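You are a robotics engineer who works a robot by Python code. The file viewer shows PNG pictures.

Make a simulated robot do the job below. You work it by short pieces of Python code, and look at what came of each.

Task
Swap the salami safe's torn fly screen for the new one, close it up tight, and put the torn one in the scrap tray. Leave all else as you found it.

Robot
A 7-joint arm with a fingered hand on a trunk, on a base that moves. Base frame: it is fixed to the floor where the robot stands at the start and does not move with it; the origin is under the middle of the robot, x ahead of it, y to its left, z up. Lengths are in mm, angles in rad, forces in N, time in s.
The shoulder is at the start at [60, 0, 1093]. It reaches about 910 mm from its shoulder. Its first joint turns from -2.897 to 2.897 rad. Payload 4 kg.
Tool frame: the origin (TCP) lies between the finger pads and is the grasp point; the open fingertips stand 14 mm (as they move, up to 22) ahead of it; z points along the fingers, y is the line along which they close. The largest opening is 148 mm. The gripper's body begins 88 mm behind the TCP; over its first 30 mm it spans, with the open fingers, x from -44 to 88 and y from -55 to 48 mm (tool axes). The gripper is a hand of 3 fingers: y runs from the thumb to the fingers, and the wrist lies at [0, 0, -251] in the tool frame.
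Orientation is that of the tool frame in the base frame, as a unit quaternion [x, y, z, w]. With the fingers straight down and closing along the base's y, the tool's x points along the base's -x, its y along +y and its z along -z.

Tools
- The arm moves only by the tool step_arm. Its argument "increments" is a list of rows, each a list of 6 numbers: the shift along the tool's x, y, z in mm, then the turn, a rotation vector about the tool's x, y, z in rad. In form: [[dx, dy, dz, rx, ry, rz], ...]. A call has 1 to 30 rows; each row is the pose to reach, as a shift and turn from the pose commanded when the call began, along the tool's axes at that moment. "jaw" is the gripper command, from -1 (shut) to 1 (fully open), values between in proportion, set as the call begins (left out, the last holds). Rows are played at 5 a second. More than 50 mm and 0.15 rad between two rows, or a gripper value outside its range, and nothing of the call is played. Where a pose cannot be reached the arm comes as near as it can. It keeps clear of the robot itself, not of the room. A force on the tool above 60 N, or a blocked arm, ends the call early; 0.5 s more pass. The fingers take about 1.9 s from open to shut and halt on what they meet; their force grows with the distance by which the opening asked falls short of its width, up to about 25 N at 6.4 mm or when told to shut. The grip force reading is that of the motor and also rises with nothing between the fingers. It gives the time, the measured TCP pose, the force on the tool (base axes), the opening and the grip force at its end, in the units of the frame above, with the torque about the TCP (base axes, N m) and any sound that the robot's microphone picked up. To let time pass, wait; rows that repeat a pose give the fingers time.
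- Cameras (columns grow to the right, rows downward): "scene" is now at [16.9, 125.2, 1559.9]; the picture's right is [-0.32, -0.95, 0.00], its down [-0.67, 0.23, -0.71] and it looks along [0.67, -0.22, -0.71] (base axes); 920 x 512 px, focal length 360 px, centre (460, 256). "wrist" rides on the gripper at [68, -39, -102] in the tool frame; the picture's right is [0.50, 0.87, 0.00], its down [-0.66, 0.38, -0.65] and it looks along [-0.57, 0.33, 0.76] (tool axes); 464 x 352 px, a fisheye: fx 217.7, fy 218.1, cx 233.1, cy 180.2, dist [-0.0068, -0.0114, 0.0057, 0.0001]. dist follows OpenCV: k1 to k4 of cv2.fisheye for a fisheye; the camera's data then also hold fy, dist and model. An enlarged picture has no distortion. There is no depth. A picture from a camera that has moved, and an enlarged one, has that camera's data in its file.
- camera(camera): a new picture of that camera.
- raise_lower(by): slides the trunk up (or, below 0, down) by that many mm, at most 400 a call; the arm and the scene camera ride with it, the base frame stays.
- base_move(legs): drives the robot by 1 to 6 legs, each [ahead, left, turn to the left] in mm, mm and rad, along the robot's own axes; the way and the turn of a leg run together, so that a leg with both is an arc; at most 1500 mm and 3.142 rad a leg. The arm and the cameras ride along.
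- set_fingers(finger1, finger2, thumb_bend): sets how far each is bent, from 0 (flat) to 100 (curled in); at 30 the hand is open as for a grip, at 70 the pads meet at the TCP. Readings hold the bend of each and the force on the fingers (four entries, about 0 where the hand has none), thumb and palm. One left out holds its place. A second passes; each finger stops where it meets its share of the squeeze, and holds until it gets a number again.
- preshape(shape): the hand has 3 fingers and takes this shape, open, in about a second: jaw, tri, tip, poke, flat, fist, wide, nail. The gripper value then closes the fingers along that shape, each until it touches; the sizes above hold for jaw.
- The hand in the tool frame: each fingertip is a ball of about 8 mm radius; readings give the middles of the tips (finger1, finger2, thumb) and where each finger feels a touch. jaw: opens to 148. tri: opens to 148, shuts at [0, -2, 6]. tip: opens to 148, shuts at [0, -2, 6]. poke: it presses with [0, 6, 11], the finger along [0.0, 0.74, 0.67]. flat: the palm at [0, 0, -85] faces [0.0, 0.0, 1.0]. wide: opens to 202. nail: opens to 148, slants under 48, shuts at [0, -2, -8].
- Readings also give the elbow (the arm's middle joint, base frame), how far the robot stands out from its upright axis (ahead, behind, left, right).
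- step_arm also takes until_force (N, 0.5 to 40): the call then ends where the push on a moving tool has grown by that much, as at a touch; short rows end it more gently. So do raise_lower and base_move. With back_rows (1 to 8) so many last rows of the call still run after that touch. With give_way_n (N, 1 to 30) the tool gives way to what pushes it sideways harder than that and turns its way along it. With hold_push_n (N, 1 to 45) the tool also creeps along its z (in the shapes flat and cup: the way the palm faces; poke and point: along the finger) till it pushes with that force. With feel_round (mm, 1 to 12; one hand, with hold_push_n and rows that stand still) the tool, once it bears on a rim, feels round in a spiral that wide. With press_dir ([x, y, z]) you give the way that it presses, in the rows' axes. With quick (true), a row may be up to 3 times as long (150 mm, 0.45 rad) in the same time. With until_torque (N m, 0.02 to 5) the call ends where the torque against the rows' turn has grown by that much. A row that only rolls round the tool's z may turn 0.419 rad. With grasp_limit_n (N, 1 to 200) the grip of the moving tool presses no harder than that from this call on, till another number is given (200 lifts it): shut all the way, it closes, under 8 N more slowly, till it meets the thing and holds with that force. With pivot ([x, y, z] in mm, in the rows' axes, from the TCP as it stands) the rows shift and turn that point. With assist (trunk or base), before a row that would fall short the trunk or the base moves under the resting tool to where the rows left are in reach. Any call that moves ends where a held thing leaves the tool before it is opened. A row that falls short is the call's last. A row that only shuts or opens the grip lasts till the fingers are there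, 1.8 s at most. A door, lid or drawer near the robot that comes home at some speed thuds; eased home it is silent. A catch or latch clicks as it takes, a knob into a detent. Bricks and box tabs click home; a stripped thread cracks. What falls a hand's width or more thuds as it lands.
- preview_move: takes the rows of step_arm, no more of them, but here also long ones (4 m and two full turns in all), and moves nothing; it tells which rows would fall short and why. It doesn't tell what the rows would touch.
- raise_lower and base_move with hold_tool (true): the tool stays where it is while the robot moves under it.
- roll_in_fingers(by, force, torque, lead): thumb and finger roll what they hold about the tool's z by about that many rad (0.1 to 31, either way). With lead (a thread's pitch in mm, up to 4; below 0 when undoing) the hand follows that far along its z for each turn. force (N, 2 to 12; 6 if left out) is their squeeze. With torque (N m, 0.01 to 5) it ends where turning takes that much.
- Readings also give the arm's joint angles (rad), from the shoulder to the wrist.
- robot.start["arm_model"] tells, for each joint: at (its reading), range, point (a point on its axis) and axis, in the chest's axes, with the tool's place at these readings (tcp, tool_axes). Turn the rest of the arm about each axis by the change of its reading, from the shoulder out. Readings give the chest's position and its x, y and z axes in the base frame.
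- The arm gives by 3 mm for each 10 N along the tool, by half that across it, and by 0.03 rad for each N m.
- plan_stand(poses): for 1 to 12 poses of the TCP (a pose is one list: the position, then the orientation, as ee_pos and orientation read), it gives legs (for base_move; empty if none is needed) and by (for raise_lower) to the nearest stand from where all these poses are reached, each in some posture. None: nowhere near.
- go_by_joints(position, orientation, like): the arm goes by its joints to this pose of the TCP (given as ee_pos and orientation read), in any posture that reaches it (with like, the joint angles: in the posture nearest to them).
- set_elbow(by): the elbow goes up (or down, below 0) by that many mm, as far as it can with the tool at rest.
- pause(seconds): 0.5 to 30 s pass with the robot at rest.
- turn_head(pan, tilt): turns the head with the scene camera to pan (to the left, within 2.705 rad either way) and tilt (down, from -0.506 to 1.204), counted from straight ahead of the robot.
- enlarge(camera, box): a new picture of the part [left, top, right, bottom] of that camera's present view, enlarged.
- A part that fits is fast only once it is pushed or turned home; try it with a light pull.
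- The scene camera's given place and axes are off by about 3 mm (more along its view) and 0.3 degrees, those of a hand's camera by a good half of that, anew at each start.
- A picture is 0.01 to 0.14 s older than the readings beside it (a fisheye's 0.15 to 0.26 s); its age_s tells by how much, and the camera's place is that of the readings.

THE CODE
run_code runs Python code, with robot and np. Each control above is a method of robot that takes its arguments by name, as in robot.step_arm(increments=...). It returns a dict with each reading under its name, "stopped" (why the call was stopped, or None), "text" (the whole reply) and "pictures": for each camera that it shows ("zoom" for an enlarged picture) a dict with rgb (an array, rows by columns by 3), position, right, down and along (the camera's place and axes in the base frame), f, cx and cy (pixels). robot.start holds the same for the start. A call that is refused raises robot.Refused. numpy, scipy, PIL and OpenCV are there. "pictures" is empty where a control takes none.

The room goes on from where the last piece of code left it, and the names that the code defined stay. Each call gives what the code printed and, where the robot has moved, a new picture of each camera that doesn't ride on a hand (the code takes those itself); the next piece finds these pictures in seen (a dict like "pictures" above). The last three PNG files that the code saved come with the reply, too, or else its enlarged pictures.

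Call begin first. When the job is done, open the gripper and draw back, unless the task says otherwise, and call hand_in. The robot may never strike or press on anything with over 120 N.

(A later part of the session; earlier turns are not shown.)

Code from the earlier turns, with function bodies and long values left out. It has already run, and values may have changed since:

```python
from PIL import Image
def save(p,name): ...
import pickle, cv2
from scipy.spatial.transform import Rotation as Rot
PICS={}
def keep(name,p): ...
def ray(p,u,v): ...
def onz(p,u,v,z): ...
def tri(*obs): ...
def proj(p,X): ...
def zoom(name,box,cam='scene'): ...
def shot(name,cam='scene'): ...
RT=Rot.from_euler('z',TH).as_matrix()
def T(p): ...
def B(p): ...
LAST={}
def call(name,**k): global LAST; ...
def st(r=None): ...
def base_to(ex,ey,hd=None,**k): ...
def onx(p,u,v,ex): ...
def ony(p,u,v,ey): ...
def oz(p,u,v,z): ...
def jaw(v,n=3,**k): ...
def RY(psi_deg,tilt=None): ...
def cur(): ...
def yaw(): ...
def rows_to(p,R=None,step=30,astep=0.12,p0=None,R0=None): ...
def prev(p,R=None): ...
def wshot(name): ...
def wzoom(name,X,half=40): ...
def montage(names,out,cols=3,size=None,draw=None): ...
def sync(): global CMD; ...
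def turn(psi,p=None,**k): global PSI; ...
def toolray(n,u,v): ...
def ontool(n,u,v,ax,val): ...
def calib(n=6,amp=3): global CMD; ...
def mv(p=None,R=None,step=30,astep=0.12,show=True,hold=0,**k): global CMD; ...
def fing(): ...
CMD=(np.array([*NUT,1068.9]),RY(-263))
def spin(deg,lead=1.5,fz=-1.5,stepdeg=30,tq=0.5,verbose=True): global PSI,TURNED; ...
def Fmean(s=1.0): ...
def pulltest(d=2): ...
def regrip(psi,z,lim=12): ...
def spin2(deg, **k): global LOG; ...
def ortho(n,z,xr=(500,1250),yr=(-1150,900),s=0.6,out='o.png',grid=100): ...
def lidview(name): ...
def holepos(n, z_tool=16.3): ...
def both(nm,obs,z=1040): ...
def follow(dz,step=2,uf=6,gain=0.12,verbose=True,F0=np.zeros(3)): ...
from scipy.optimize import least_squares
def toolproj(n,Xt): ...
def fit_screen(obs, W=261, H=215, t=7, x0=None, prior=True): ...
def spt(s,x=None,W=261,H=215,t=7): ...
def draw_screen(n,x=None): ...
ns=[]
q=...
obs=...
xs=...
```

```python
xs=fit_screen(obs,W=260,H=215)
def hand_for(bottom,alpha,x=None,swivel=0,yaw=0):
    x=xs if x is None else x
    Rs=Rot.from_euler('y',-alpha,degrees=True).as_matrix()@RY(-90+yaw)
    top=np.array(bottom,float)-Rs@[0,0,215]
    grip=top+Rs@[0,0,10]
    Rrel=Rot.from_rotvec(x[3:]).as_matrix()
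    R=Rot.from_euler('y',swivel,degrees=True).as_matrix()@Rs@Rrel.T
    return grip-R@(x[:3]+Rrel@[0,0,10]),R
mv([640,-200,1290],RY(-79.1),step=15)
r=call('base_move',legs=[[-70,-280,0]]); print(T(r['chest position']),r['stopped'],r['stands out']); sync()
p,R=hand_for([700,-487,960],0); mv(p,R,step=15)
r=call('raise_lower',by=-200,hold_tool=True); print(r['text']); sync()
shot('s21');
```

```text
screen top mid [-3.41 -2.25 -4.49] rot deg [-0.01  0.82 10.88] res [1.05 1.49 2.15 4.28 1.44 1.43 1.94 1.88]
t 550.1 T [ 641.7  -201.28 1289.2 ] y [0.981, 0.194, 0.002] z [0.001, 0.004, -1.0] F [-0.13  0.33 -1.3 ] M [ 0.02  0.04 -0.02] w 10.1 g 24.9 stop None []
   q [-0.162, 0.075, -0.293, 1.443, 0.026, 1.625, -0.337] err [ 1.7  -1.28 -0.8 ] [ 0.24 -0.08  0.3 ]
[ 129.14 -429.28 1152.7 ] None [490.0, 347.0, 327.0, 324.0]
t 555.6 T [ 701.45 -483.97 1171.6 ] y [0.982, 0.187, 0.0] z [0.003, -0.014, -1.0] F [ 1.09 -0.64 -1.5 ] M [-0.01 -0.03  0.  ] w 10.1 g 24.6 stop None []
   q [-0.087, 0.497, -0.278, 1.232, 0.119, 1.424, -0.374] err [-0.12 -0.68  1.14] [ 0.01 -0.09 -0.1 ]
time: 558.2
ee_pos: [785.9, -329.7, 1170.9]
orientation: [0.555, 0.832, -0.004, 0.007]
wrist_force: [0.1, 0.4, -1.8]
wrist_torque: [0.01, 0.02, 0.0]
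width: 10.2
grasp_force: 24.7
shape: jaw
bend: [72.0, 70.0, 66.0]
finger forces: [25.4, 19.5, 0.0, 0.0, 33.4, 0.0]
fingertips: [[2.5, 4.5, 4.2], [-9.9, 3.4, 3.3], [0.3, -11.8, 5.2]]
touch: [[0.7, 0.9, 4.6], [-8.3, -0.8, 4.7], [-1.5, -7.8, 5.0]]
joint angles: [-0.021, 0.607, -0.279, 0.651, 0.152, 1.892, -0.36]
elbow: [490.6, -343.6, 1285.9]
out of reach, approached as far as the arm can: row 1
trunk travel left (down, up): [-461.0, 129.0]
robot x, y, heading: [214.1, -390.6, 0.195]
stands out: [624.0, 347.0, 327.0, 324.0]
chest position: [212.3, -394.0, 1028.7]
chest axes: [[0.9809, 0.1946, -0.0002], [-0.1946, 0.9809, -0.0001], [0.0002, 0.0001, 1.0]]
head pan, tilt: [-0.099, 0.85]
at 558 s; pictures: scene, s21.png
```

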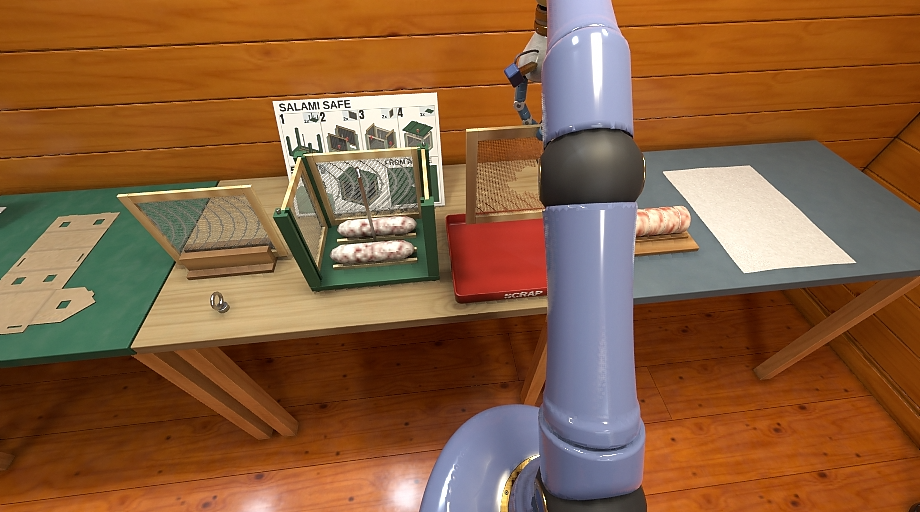

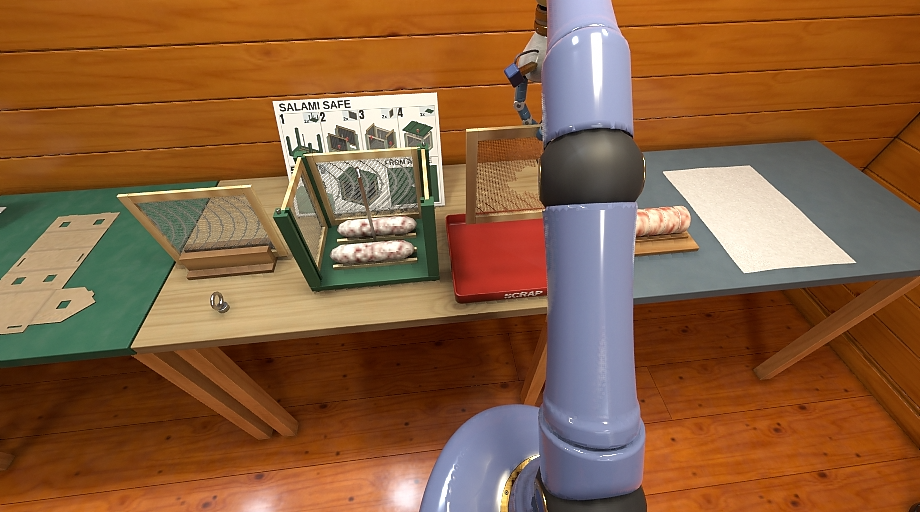

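```python
p,R=hand_for([800,-487,890],30); prev(p,R); mv(p,R,step=12,astep=0.05)
r=call('raise_lower',by=-100,hold_tool=True); print(r['stopped'],r['stands out'],r['elbow'],r['chest position']); sync()
p,R=hand_for([845,-487,806],76,swivel=20); print(p); prev(p,R)
wshot('w22'); shot('s22'); fing()
```

```text
every row is in reach
fingertips at the last pose, as now bent (base frame): [[785.0, -327.0, 1072.0], [788.0, -338.0, 1074.0], [773.0, -335.0, 1063.0]]
t 560.9 T [ 695.45 -481.9  1072.  ] y [0.854, 0.187, 0.486] z [0.497, -0.014, -0.868] F [-0.51 -0.51 -0.4 ] M [0.01 0.01 0.01] w 10.0 g 25.2 stop None []
   q [-0.133, 0.096, -0.271, 1.806, 0.122, 0.726, -0.396] err [-0.68  1.39 -1.05] [ 0.1   0.24 -0.08]
None [592.0, 347.0, 327.0, 324.0] [330.5, -373.0, 1261.0] [212.8, -393.0, 929.3]
[ 642.44 -483.29  859.95]
every row is in reach
fingertips at the last pose, as now bent (base frame): [[733.0, -338.0, 861.0], [735.0, -349.0, 862.0], [726.0, -345.0, 847.0]]
   tips [[2.5, 4.5, 4.2], [-9.0, 4.0, 2.6], [0.3, -11.8, 5.2]] ff [24.8, 20.5, 0.0, 0.0, 33.6, 0.0] touch [[0.7, 1.5, 3.4], [-7.2, -0.1, 4.2], [-1.6, -8.0, 5.6]]
at 564 s; pictures: scene, w22.png, s22.png
```

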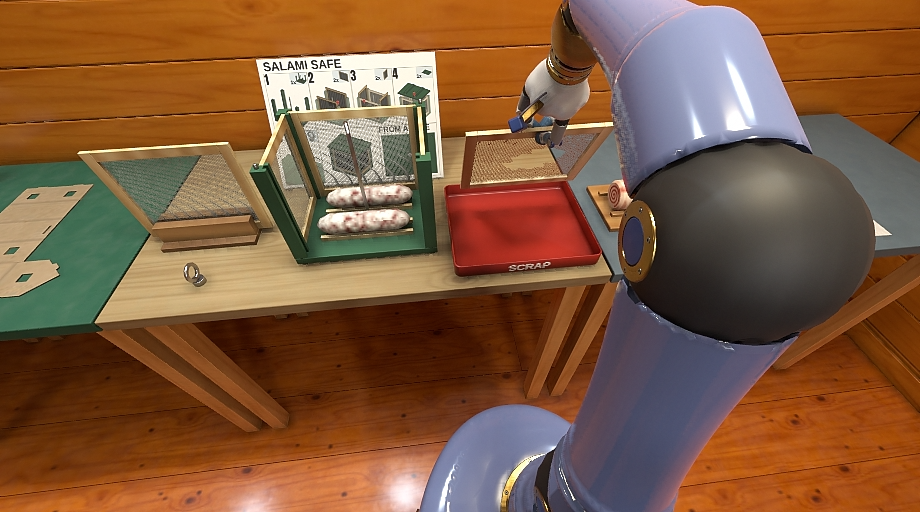

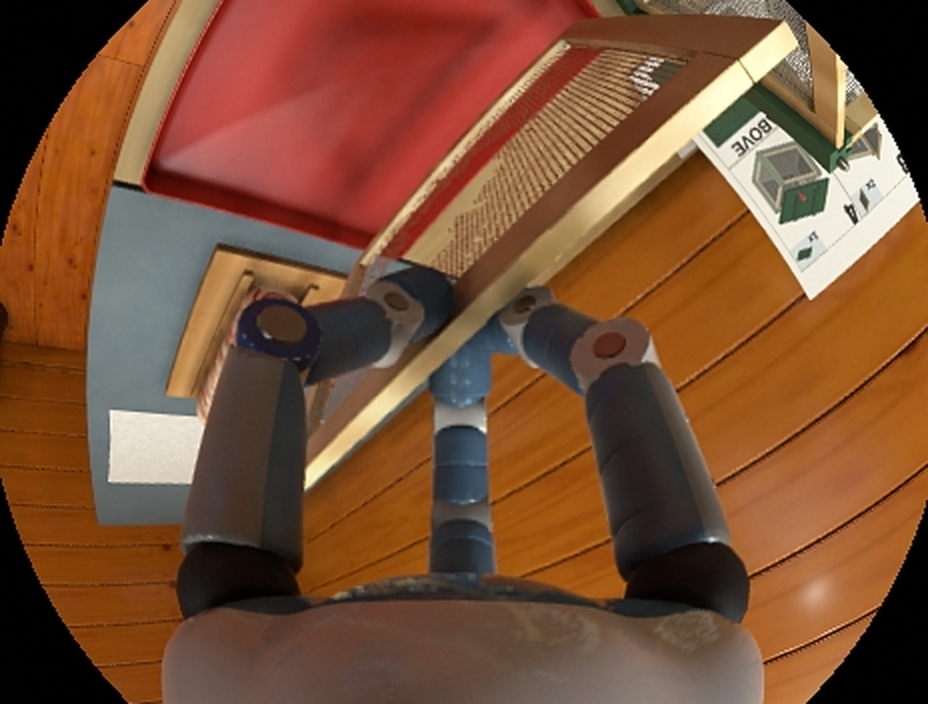

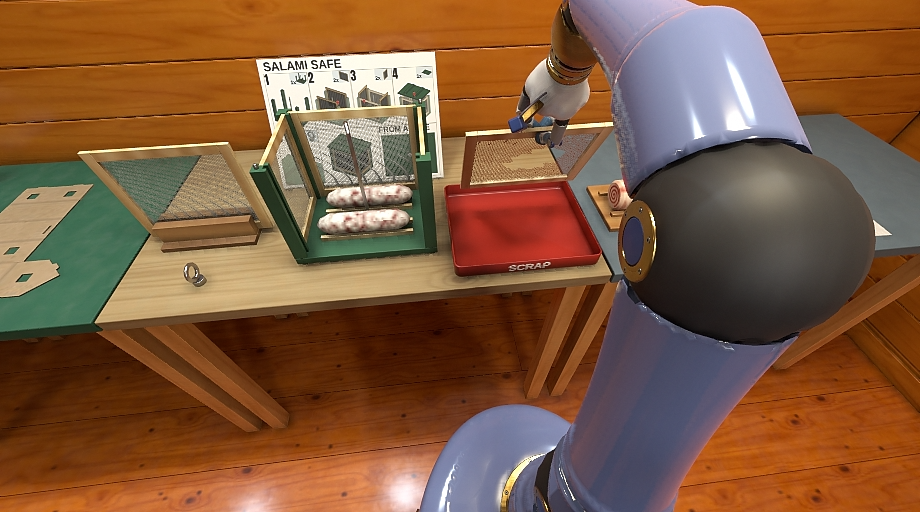

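```python
p,R=hand_for([835,-485,850],50); mv(p,R,step=10,astep=0.05)
q=zoom('z23',[430,140,650,290]); q['tool']=cur()
wshot('w23'); draw_screen('w23'); fing()
print([tri(('s22',*a),('s3',*b))[0]@RT for a,b in [((455,267),(574,362)),((602,254),(699,352)),((569,181),(647,271))]])
```

```text
t 566.0 T [ 674.94 -481.8   984.7 ] y [0.632, 0.191, 0.751] z [0.767, -0.014, -0.641] F [ 0.82  0.03 -0.8 ] M [0.03 0.1  0.  ] w 10.0 g 25.4 stop None []
   q [-0.223, -0.127, -0.349, 2.187, 0.29, 0.211, -0.595] err [ 0.15 -0.51 -1.79] [-0.09 -0.04  0.07]
   tips [[2.5, 4.5, 4.2], [-8.6, 2.6, 2.6], [0.3, -11.8, 5.2]] ff [24.3, 20.5, 0.0, 0.0, 33.3, 0.0] touch [[1.7, 2.2, 3.4], [-7.3, -0.2, 4.2], [-0.9, -8.0, 4.9]]
[array([ 621.18, -326.2 ,  815.01]), array([ 607.14, -630.27,  832.87]), array([ 911.07, -665.57,  786.91])]
at 567 s; pictures: scene, z23.png, w23.png
```

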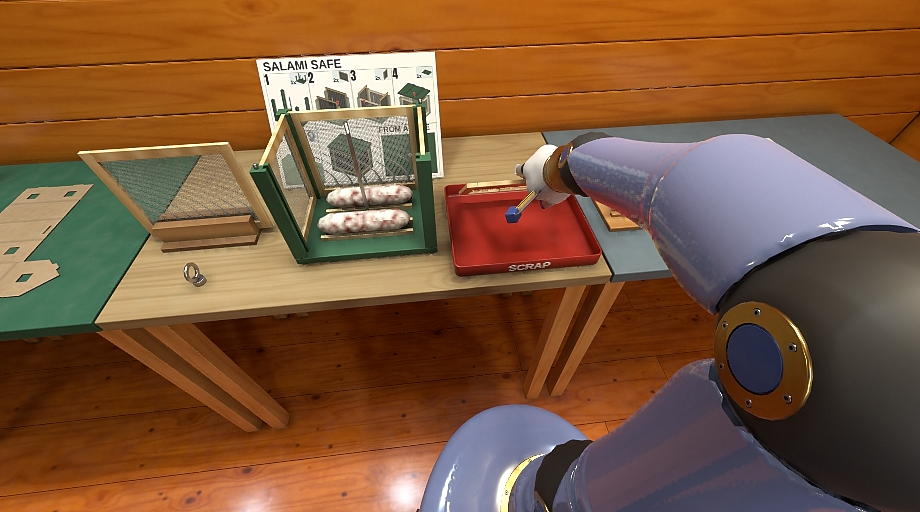

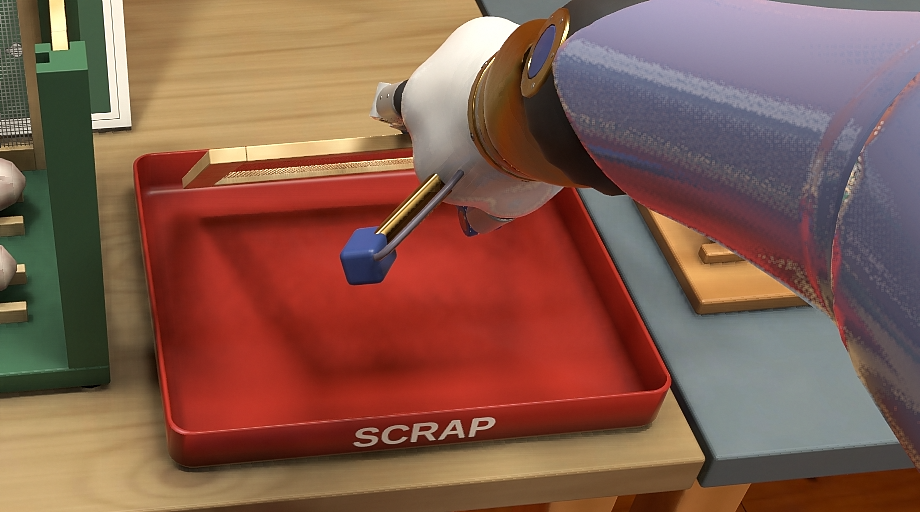

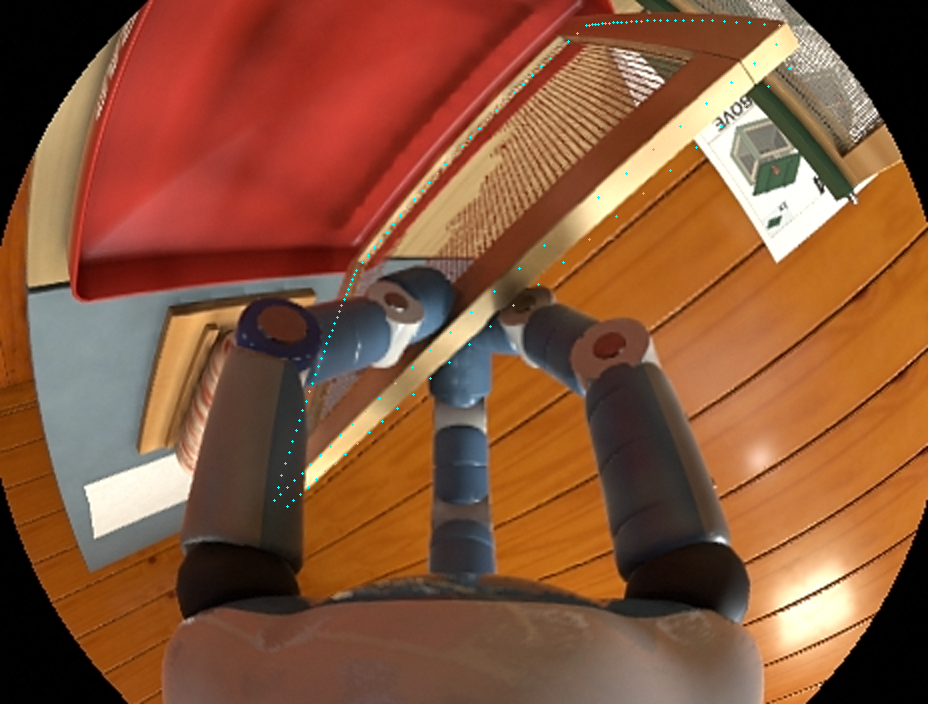

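```python
for uv in [(134,157),(168,415),(185,433),(671,378),(650,392),(200,150)]: print(oz('z23',*uv,830))
print('foot',oz('z23',185,467,800))
print('screen BL',onx('z23',182,187,833))
p,R=hand_for([846,-484,822],55); mv(p,R,step=6,astep=0.04)
r=mv(CMD[0]+[0,0,-26],step=1.5,until_force=1.5); print(Fmean()); fing()
wshot('w24'); q=zoom('z24',[430,140,650,290])
```

```text
[ 873.9  -325.43  830.  ]
[ 623.71 -325.75  830.  ]
[ 608.67 -334.38  830.  ]
[ 619.85 -636.83  830.  ]
[ 610.12 -619.86  830.  ]
[ 876.88 -374.54  830.  ]
foot [ 606.6  -334.12  800.  ]
screen BL [ 833.   -356.5   832.28]
t 568.6 T [ 674.99 -479.57  941.3 ] y [0.559, 0.192, 0.807] z [0.824, -0.013, -0.567] F [ 0.09 -0.53 -0.6 ] M [ 0.    0.05 -0.01] w 10.0 g 25.1 stop None []
   q [-1.114, -0.195, -1.18, 2.344, 0.559, -0.112, -0.937] err [ 0.49  0.73 -2.71] [-0.11 -0.38  0.16]
t 571.8 T [ 674.79 -481.06  927.3 ] y [0.56, 0.187, 0.807] z [0.823, -0.014, -0.568] F [-0.47  0.2   0.5 ] M [-0.01 -0.13 -0.01] w 10.0 g 25.0 stop stopped in row 13: the force on the tool changed by as much as was asked; the commanded pose now lies on the row's line, as far along as the tool got []
   q [-1.292, -0.215, -1.351, 2.368, 0.504, -0.168, -0.899] err [ 0.28 -0.76  0.  ] [ 0.08 -0.3  -0.02]
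(array([-0.02, -0.61,  0.  ]), array([ 0.  , -0.09, -0.03]))
   tips [[2.5, 4.5, 4.2], [-8.6, 2.6, 2.6], [0.1, -12.9, 5.3]] ff [24.6, 21.1, 0.1, 0.1, 32.9, 0.0] touch [[1.2, 0.9, 6.5], [-6.5, -0.1, 6.1], [-0.2, -8.6, 5.0]]
at 573 s; pictures: scene, w24.png, z24.png
```

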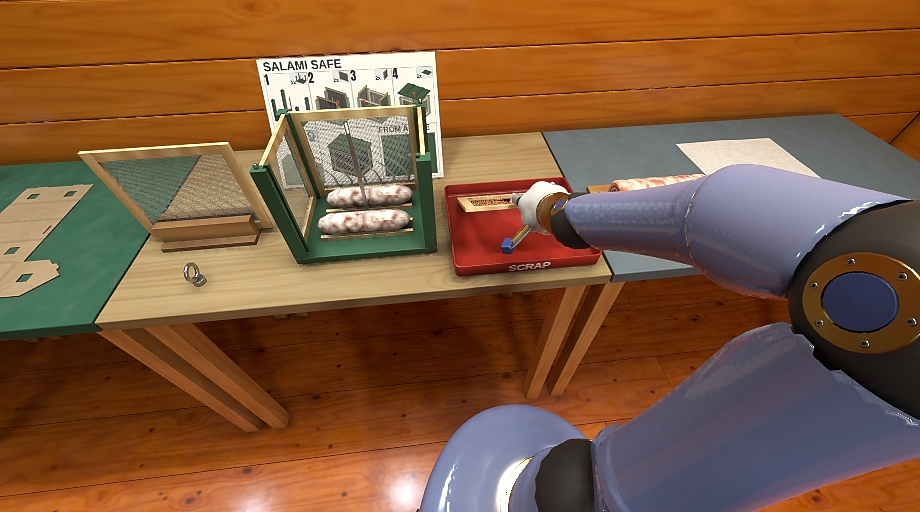

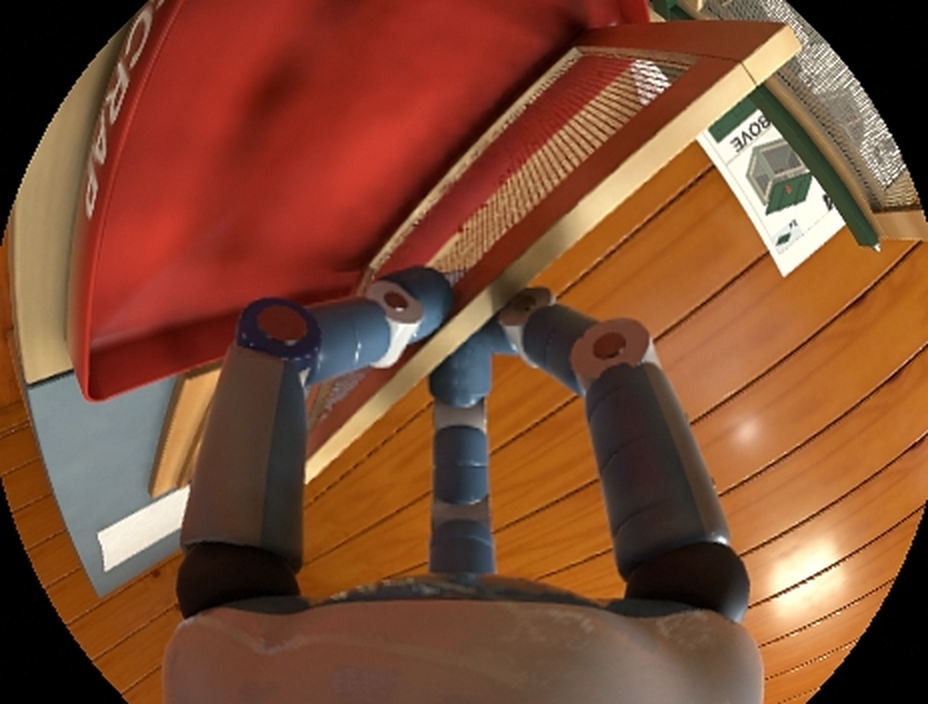

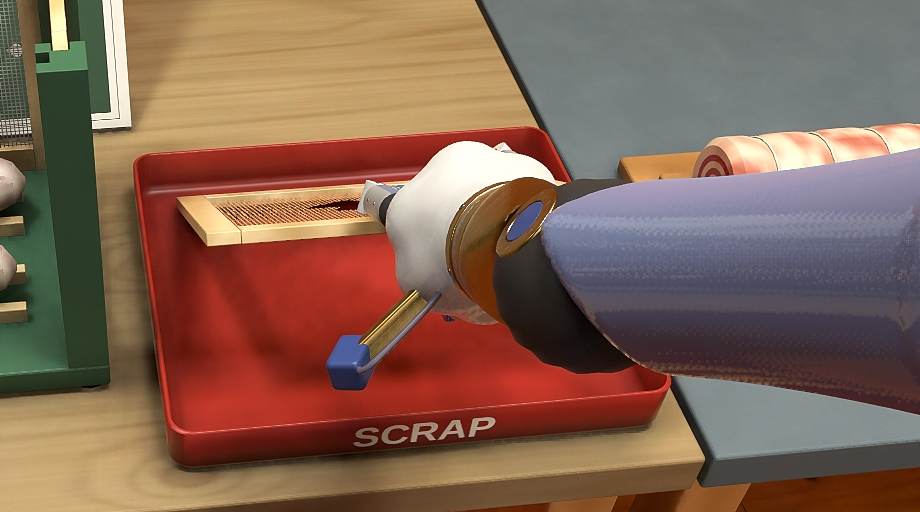

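```python
print(LAST['elbow'],T(LAST['elbow']))
jaw(-1,4,grasp_limit_n=8); fing()
for a,bx,sw in [(58,852,3),(62,858,7),(66,860,12),(70,860,17),(74,860,22)]:
    p,R=hand_for([bx,-484,807],a,swivel=sw)
    r=mv(p,R,step=3,astep=0.03,until_force=4,show=False); print(a,cur()[0],Fmean(0.5),r['stopped'],T(r['elbow'])); fing()
    if r['stopped']: break
wshot('w25'); q=zoom('z25',[430,160,650,310])
```

```text
[297.3, -446.9, 1257.3] [ 199.63 -498.25 1257.3 ]
   tips [[2.8, 6.0, 4.4], [-10.2, 4.2, 3.4], [0.1, -13.2, 5.4]] ff [10.2, 5.4, 0.0, 0.0, 11.8, 0.0] touch [[2.0, 1.3, 4.3], [-6.4, 0.9, 3.7], [-0.6, -7.5, 5.8]]
58 [ 674.81 -482.9   918.3 ] (array([-0.71,  0.05,  0.1 ]), array([ 0.01, -0.02,  0.01])) None [ 210.92 -505.82 1255.8 ]
   tips [[1.7, 5.9, 5.6], [-10.1, 4.5, 4.0], [0.8, -14.1, 5.9]] ff [9.4, 5.2, 0.0, 0.0, 11.0, 0.0] touch [[1.6, 1.4, 5.1], [-6.2, 1.0, 4.2], [-0.9, -8.9, 5.7]]
62 [ 673.75 -481.15  907.4 ] (array([0.12, 0.08, 0.6 ]), array([ 0.05, -0.07,  0.  ])) None [ 216.69 -516.32 1252.7 ]
   tips [[3.0, 5.5, 5.3], [-10.0, 4.1, 2.6], [0.8, -14.1, 5.9]] ff [12.1, 0.0, 0.1, 0.0, 10.8, 0.0] touch [[0.9, 2.5, 7.8], None, [0.1, -9.6, 5.1]]
66 [ 670.45 -481.27  896.7 ] (array([-1.1 ,  0.13,  0.4 ]), array([ 0.1 , -0.11, -0.02])) None [ 222.26 -516.57 1254.6 ]
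   tips [[2.9, 6.7, 3.6], [-9.0, 4.5, 3.4], [0.2, -14.6, 7.0]] ff [13.7, 0.0, 0.1, 0.1, 11.5, 0.0] touch [[0.8, 1.6, 10.0], None, [-1.3, -10.6, 4.4]]
70 [ 664.67 -481.09  881.5 ] (array([-0.29,  0.06,  0.5 ]), array([ 0.08, -0.19, -0.01])) None [ 227.5  -527.16 1252.8 ]
   tips [[2.8, 6.1, 3.6], [-9.0, 4.5, 3.4], [0.2, -14.6, 7.0]] ff [14.3, 0.1, 0.1, 0.0, 12.1, 0.0] touch [[0.7, 1.8, 9.9], None, [-1.2, -11.5, 4.7]]
74 [ 659.24 -483.12  869.4 ] (array([ 0.47, -0.2 ,  0.  ]), array([ 0.03, -0.08, -0.05])) None [ 233.16 -533.35 1249.2 ]
   tips [[2.3, 5.3, 4.6], [-9.3, 4.6, 3.0], [0.2, -14.6, 7.0]] ff [9.1, 6.8, 0.0, 0.0, 10.9, 0.0] touch [[3.0, 2.0, 6.8], [-8.2, 1.4, 9.4], [-0.5, -9.3, 4.8]]
at 585 s; pictures: scene, w25.png, z25.png
```

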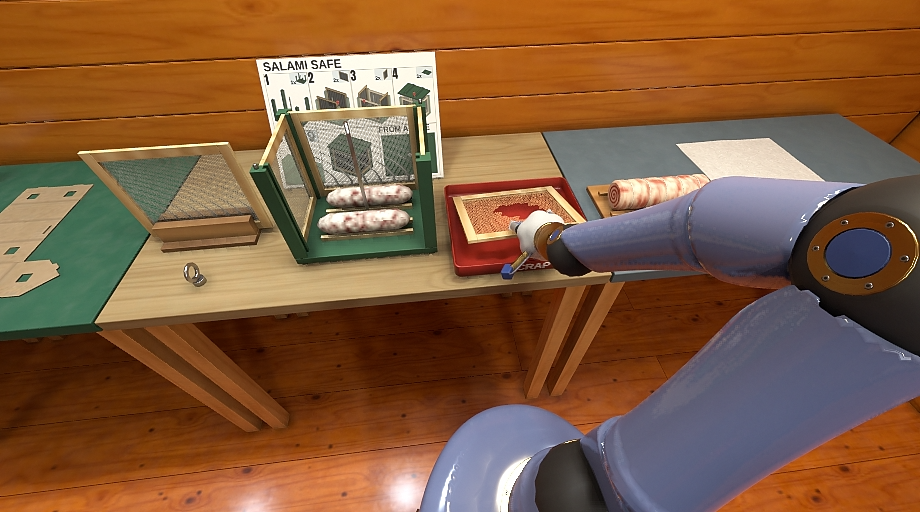

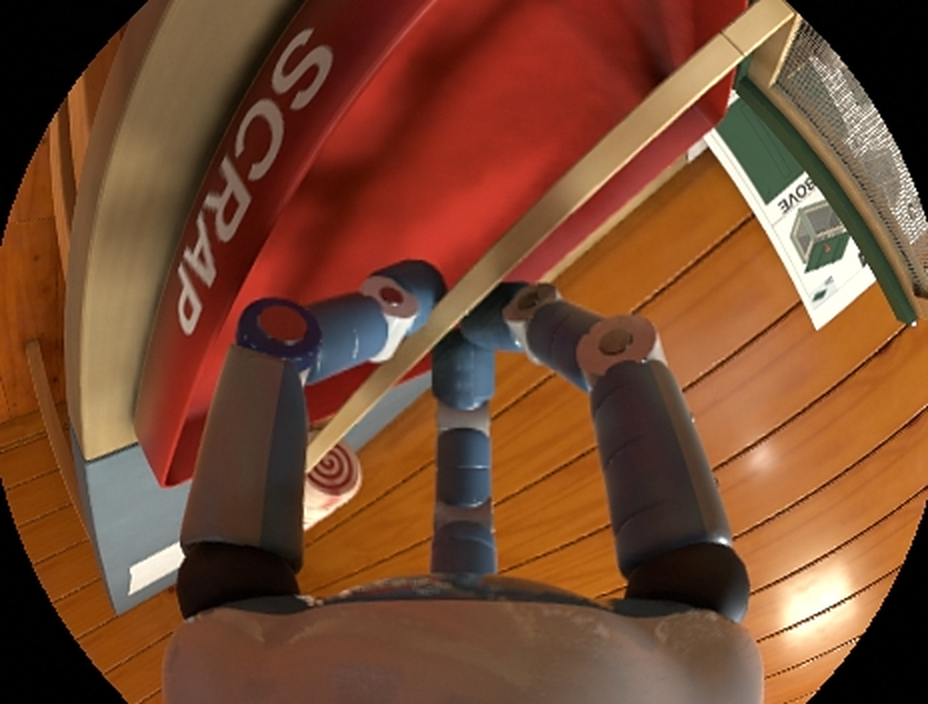

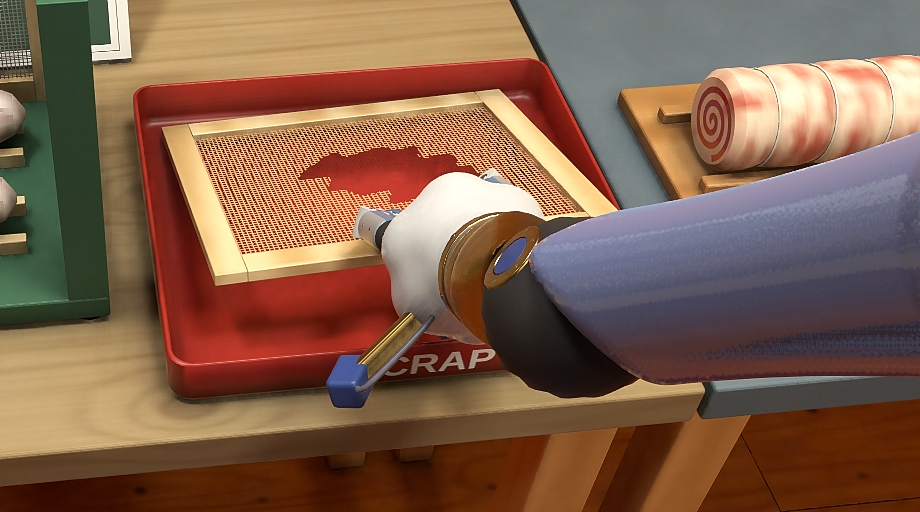

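```python
print(oz('z25',162,127,811),oz('z25',499,90,811),oz('z25',214,277,866))
p,R=hand_for([858,-487,807],79,swivel=30)
r=mv(p,R,step=2,astep=0.02,until_force=2.5); fing(); print(Fmean(0.5))
wshot('w26')
r=call('set_fingers',finger1=58,finger2=58); st(); fing(); print(r['bend'])
wshot('w27'); q=zoom('z27',[430,160,650,310])
```

```text
[ 851.23 -343.61  811.  ] [ 866.91 -601.69  811.  ] [ 643.99 -355.46  866.  ]
t 586.9 T [ 654.39 -483.33  856.7 ] y [0.625, 0.187, 0.758] z [0.773, -0.013, -0.634] F [0.04 0.2  1.1 ] M [-0.01 -0.22 -0.01] w 10.7 g 7.4 stop stopped in row 9: the force on the tool changed by as much as was asked; the commanded pose now lies on the row's line, as far along as the tool got []
   q [-1.726, -0.307, -1.794, 2.454, 0.463, -0.305, -0.92] err [0. 0. 0.] [0. 0. 0.]
   tips [[3.9, 4.4, 4.1], [-9.3, 4.6, 3.0], [-0.2, -15.8, 6.6]] ff [8.4, 10.3, 0.0, 0.1, 13.5, 0.0] touch [[2.5, 1.0, 7.1], [-8.0, 0.7, 9.7], [-1.0, -12.7, 0.5]]
(array([ 0.07, -0.63, -0.2 ]), array([ 0.01, -0.24,  0.01]))
t 589.0 T [ 654.33 -483.12  856.3 ] y [0.637, 0.187, 0.748] z [0.763, -0.013, -0.646] F [ 0.16  0.27 -1.2 ] M [-0.01 -0.02 -0.02] w 11.3 g 1.9 stop None []
   tips [[7.6, 6.4, 3.0], [-14.7, 8.6, 3.2], [-0.5, -18.3, 7.8]] ff [1.1, 0.1, 0.1, 0.0, 1.6, 0.1] touch [[8.9, 0.3, 6.9], None, [-1.0, -14.2, -0.6]]
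[70.0, 66.0, 66.0]
at 589 s; pictures: scene, w26.png, w27.png, z27.png
```

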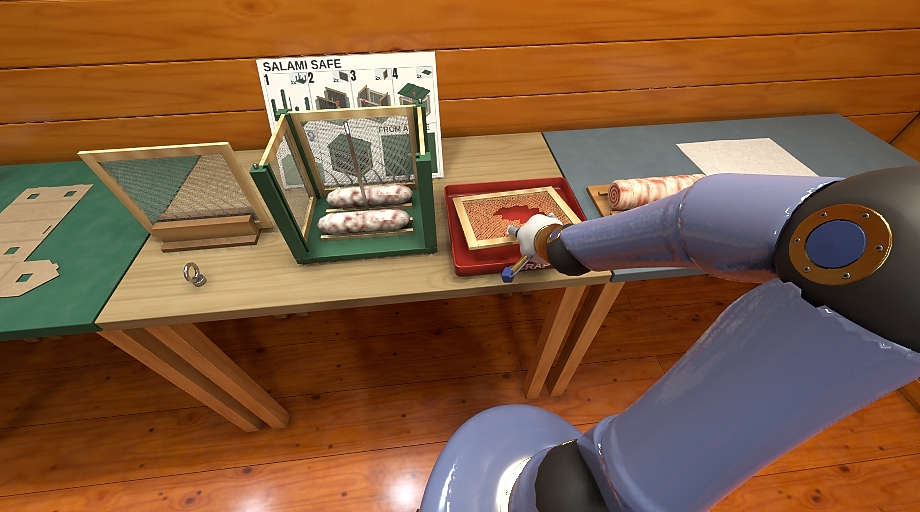

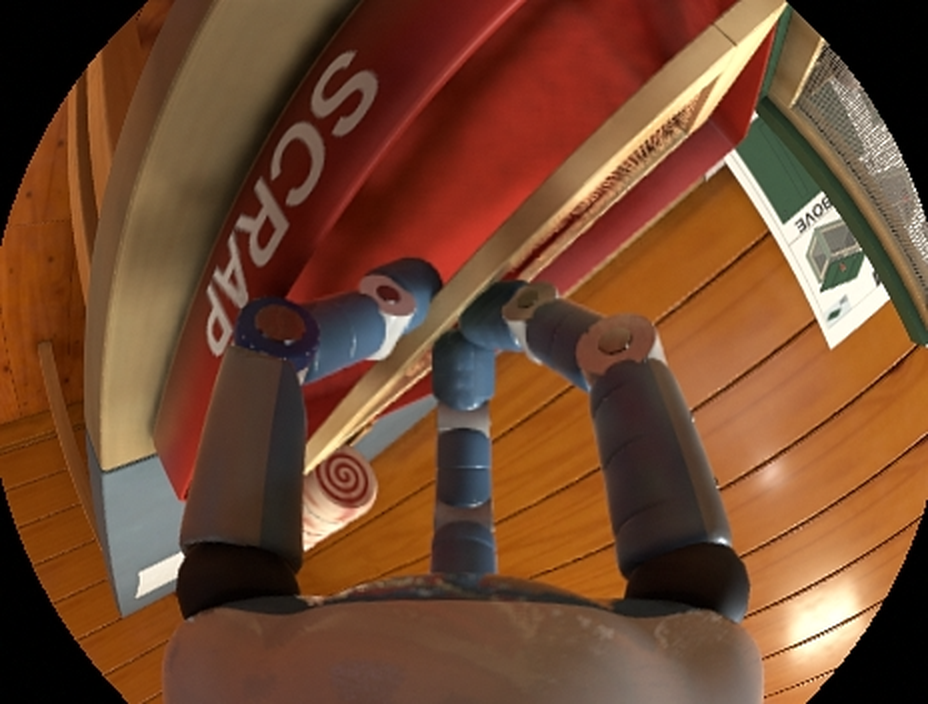

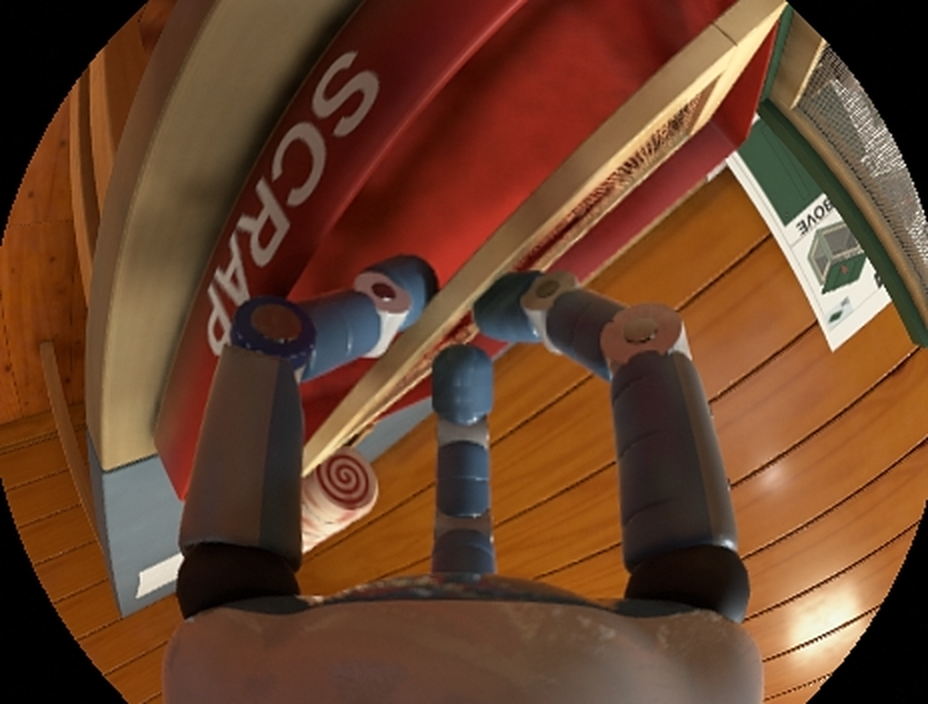

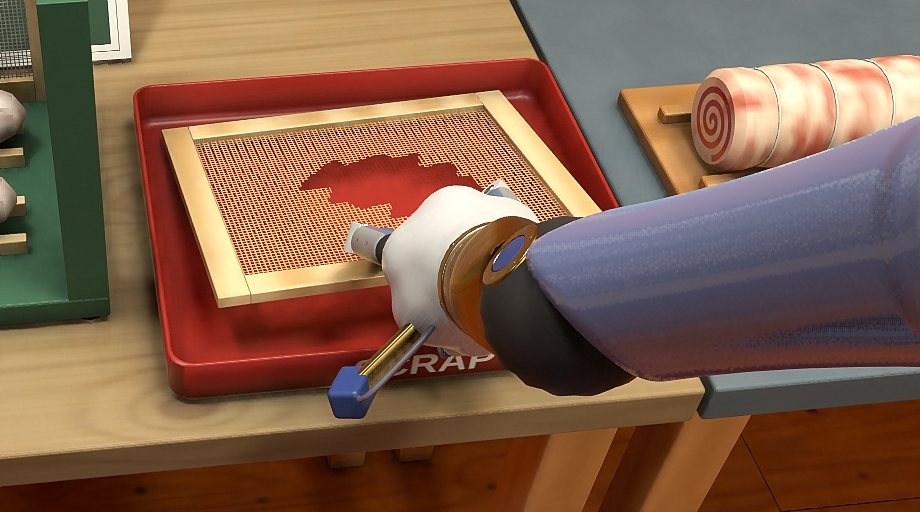

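```python
r=call('set_fingers',finger1=50,finger2=50); call('pause',seconds=1); fing(); print(LAST['bend'])
for i in range(4):
    r=mv(CMD[0]+[-5,0,1.5],step=2.5,show=False,until_force=3); print(cur()[0],T(r['wrist_force']),r['stopped'],[l for l in r['text'].split('\n')[20:]]); fing()
    if LAST.get('touch') is None: break
wshot('w28'); q=zoom('z28',[430,160,650,310])
```

```text
tips [[24.6, 15.8, 1.4], [-38.6, 22.0, 6.2], [-0.3, -19.1, 8.4]] ff [0.0, 0.0, 0.0, 0.1, 0.6, 0.0] touch [None, None, [-0.7, -14.5, -1.0]]
[59.0, 50.0, 66.0]
[ 652.13 -483.88  857.6 ] [ 1.04 -0.42 -0.8 ] None ['head pan, tilt: [-0.099, 0.85]']
   tips [[37.5, 23.6, 2.6], [-38.6, 22.0, 6.2], [-0.3, -19.1, 8.4]] ff [0.0, 0.0, 0.0, 0.0, 0.4, 0.1] touch [None, None, [-1.6, -13.1, 1.3]]
[ 646.61 -484.37  858.4 ] [ 1.4   0.32 -0.3 ] None ['head pan, tilt: [-0.099, 0.85]']
   tips [[38.5, 23.7, 1.2], [-38.6, 22.0, 6.2], [-0.3, -19.1, 8.4]] ff [0.0, 0.0, 0.0, 0.1, 0.3, 0.0] touch [None, None, [-1.9, -11.7, 4.6]]
[ 640.87 -483.98  859.8 ] [-0.27  0.67  0.  ] None []
   tips [[37.7, 23.9, 3.0], [-38.6, 22.0, 6.2], [-0.3, -17.8, 7.9]] ff [0.0, 0.0, 0.1, 0.0, 0.1, 0.0] touch None
at 595 s; pictures: scene, w28.png, z28.png
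```

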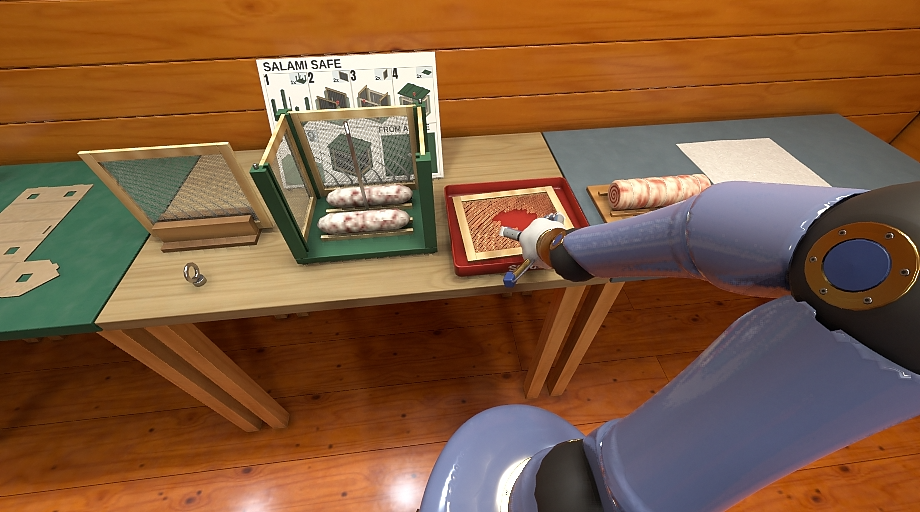

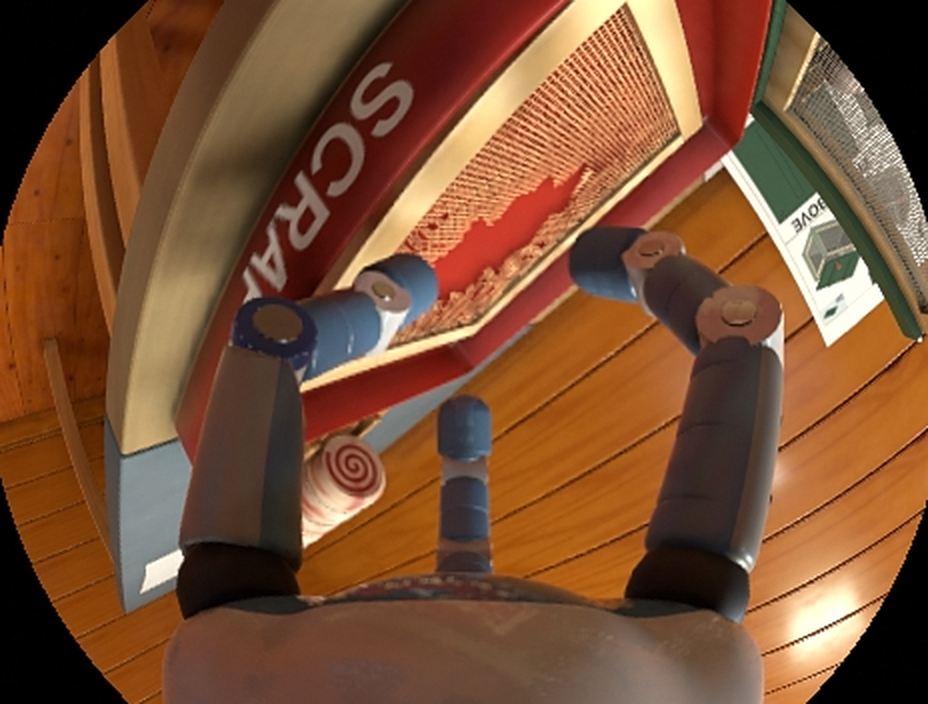

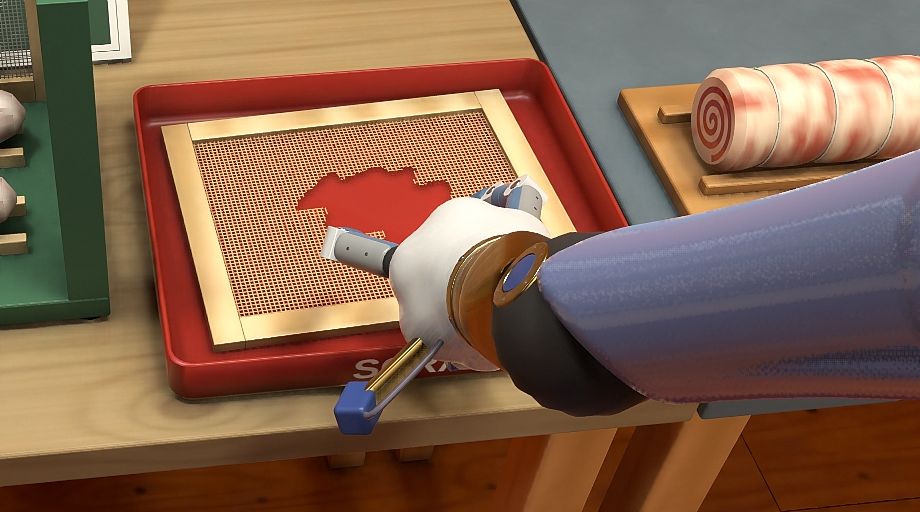

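```python
mv(CMD[0]+[0,0,60],step=10)
mv(CMD[0]+[10,0,90],step=15)
mv([650,-480,1050],RY(-90),step=15,astep=0.07)
r=call('raise_lower',by=220); print(r['chest position'],r['trunk travel left (down, up)']); sync(); st()
r=call('preshape',shape='jaw'); print(r['joint angles'],r['elbow'])
shot('s29');
```

```text
t 597.3 T [ 640.9  -483.38  921.2 ] y [0.639, 0.185, 0.747] z [0.761, -0.014, -0.648] F [-0.37  0.18 -0.1 ] M [-0.01  0.01  0.  ] w 41.5 g 0.0 stop None []
   q [-0.693, -0.169, -0.813, 2.396, 0.565, 0.002, -0.925] err [ 1.51 -0.04  0.  ] [ 0.05  1.08 -0.09]
t 599.1 T [ 653.83 -484.04 1011.  ] y [0.639, 0.185, 0.747] z [0.761, -0.014, -0.648] F [ 0.31  0.04 -1.7 ] M [-0.02  0.06 -0.01] w 41.5 g 0.0 stop None []
   q [-0.028, -0.209, -0.175, 2.18, 0.258, 0.319, -0.559] err [ 4.44 -0.7  -0.2 ] [ 0.05  1.08 -0.09]
t 602.1 T [ 654.82 -478.83 1051.1 ] y [1.0, 0.002, -0.018] z [-0.018, 0.003, -1.0] F [ 0.92  0.01 -0.5 ] M [-0.04  0.02  0.  ] w 41.5 g 0.1 stop None []
   q [0.063, 0.37, -0.056, 1.094, 0.021, 1.696, -0.126] err [4.82 1.17 1.1 ] [0.19 1.04 0.13]
[213.2, -393.1, 1147.3] [-584.0, 6.0]
t 605.2 T [ 654.07 -478.98 1269.6 ] y [1.0, 0.004, -0.018] z [-0.018, 0.003, -1.0] F [-0.9   0.09  0.1 ] M [-0.03  0.01  0.03] w 41.5 g 0.2 stop None []
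[0.093, 0.37, -0.009, 1.091, 0.003, 1.698, -0.113] [427.3, -366.2, 1448.5]
at 606 s; pictures: scene, s29.png
```

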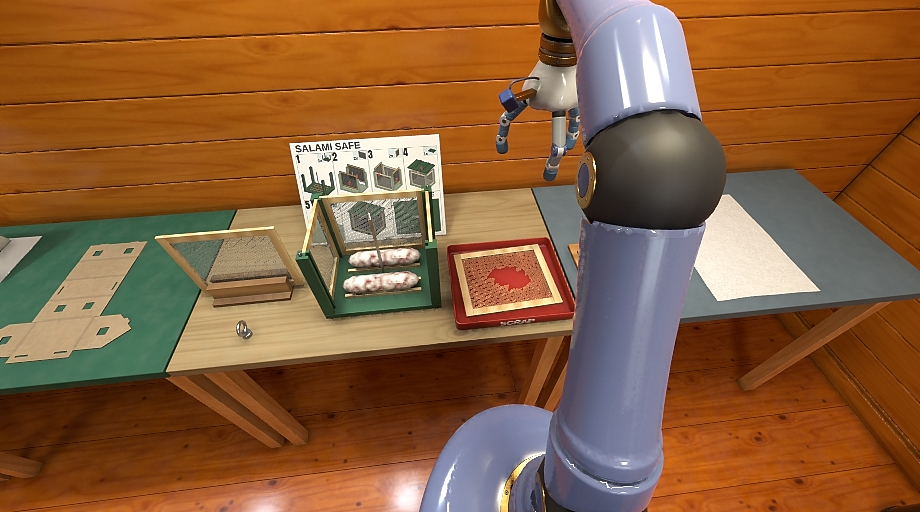

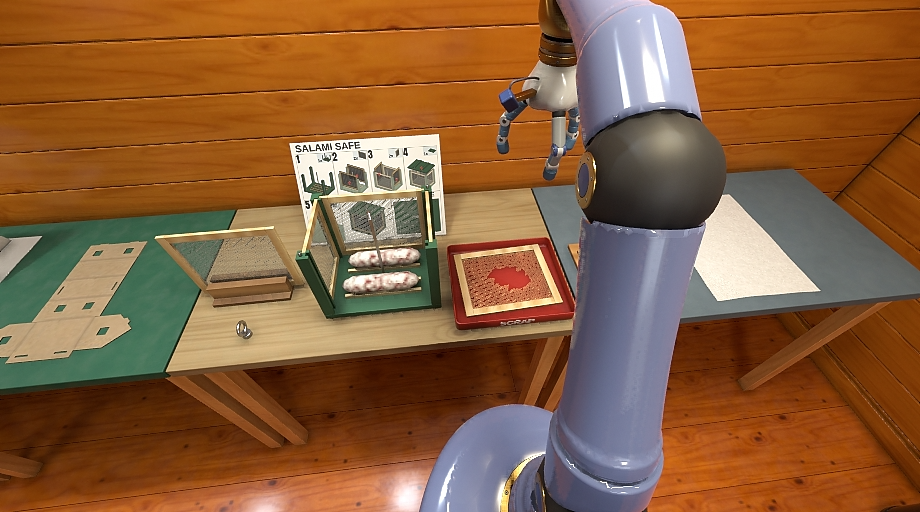

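```python
mv([620,-480,1200],RY(-90))
r=call('base_move',legs=[[75,390,0.008]]); print(T(r['chest position']),r['robot x, y, heading'],r['stopped']); sync()
call('turn_head',pan=0.0,tilt=0.85)
for f,t in [(58,60),(58,66),(58,70),(60,74),(60,78),(62,82)]:
    call('set_fingers',finger1=f,finger2=f,thumb_bend=t); call('pause',seconds=1); print(f,t,LAST['bend'],end=''); fing()
jaw(1,8)
names=[]
for i,(p,psi) in enumerate([([760,200,1150],-90),([800,280,1120],-40),([780,120,1120],-140),([770,210,1130],0)]):
    turn(psi,p,show=False); call('pause',seconds=0.6)
    for nm,X in (('L',[787,335,1028]),('R',[789,85,1028])):
        if wzoom(f'n{i}{nm}',X,30) is not None: names.append(f'n{i}{nm}')
    if i==0: wshot('w30')
montage(names,'m.png',cols=3)
```

```text
t 607.8 T [ 620.86 -482.46 1199.  ] y [1.0, 0.002, 0.005] z [0.005, -0.006, -1.0] F [ 0.4   0.43 -0.6 ] M [-0.04  0.03  0.01] w 147.3 g 0.0 stop None []
   q [0.099, 0.222, -0.014, 1.518, -0.002, 1.396, -0.126] err [ 0.86 -2.46 -1.  ] [-0.36 -0.29  0.13]
[ 208.86  -37.91 1147.4 ] [210.6, 9.3, 0.195] None
58 60 [46.0, 48.0, 61.0]   tips [[41.8, 25.0, 13.5], [-39.5, 23.0, 12.2], [0.0, -43.8, 12.9]] ff [0.1, 0.0, 0.0, 0.0, 0.0, 0.0] touch None
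58 66 [56.0, 56.0, 66.0]   tips [[28.7, 16.5, 6.4], [-26.8, 15.8, 5.8], [0.3, -15.3, 6.2]] ff [0.0, 0.0, 0.0, 0.0, 0.1, 0.0] touch None
58 70 [57.0, 56.0, 70.0]   tips [[27.8, 16.9, 5.4], [-26.8, 15.8, 5.8], [-0.1, -7.4, 5.5]] ff [0.0, 0.0, 0.1, 0.0, 0.1, 0.0] touch None
60 74 [60.0, 60.0, 74.0]   tips [[23.3, 13.4, 5.2], [-23.2, 12.8, 5.7], [0.2, -0.7, 2.2]] ff [0.1, 0.1, 0.0, 0.1, 0.0, 0.1] touch None
60 78 [60.0, 60.0, 79.0]   tips [[23.3, 13.4, 5.2], [-23.2, 12.8, 5.7], [0.0, 2.8, -1.6]] ff [0.0, 0.1, 0.0, 0.0, 0.0, 0.0] touch None
62 82 [62.0, 62.0, 85.0]   tips [[20.1, 11.1, 5.8], [-19.8, 11.7, 5.8], [0.0, 10.7, -11.6]] ff [0.0, 0.0, 0.0, 0.0, 0.1, 0.1] touch None
at 641 s; pictures: scene, w30.png, m.png
```

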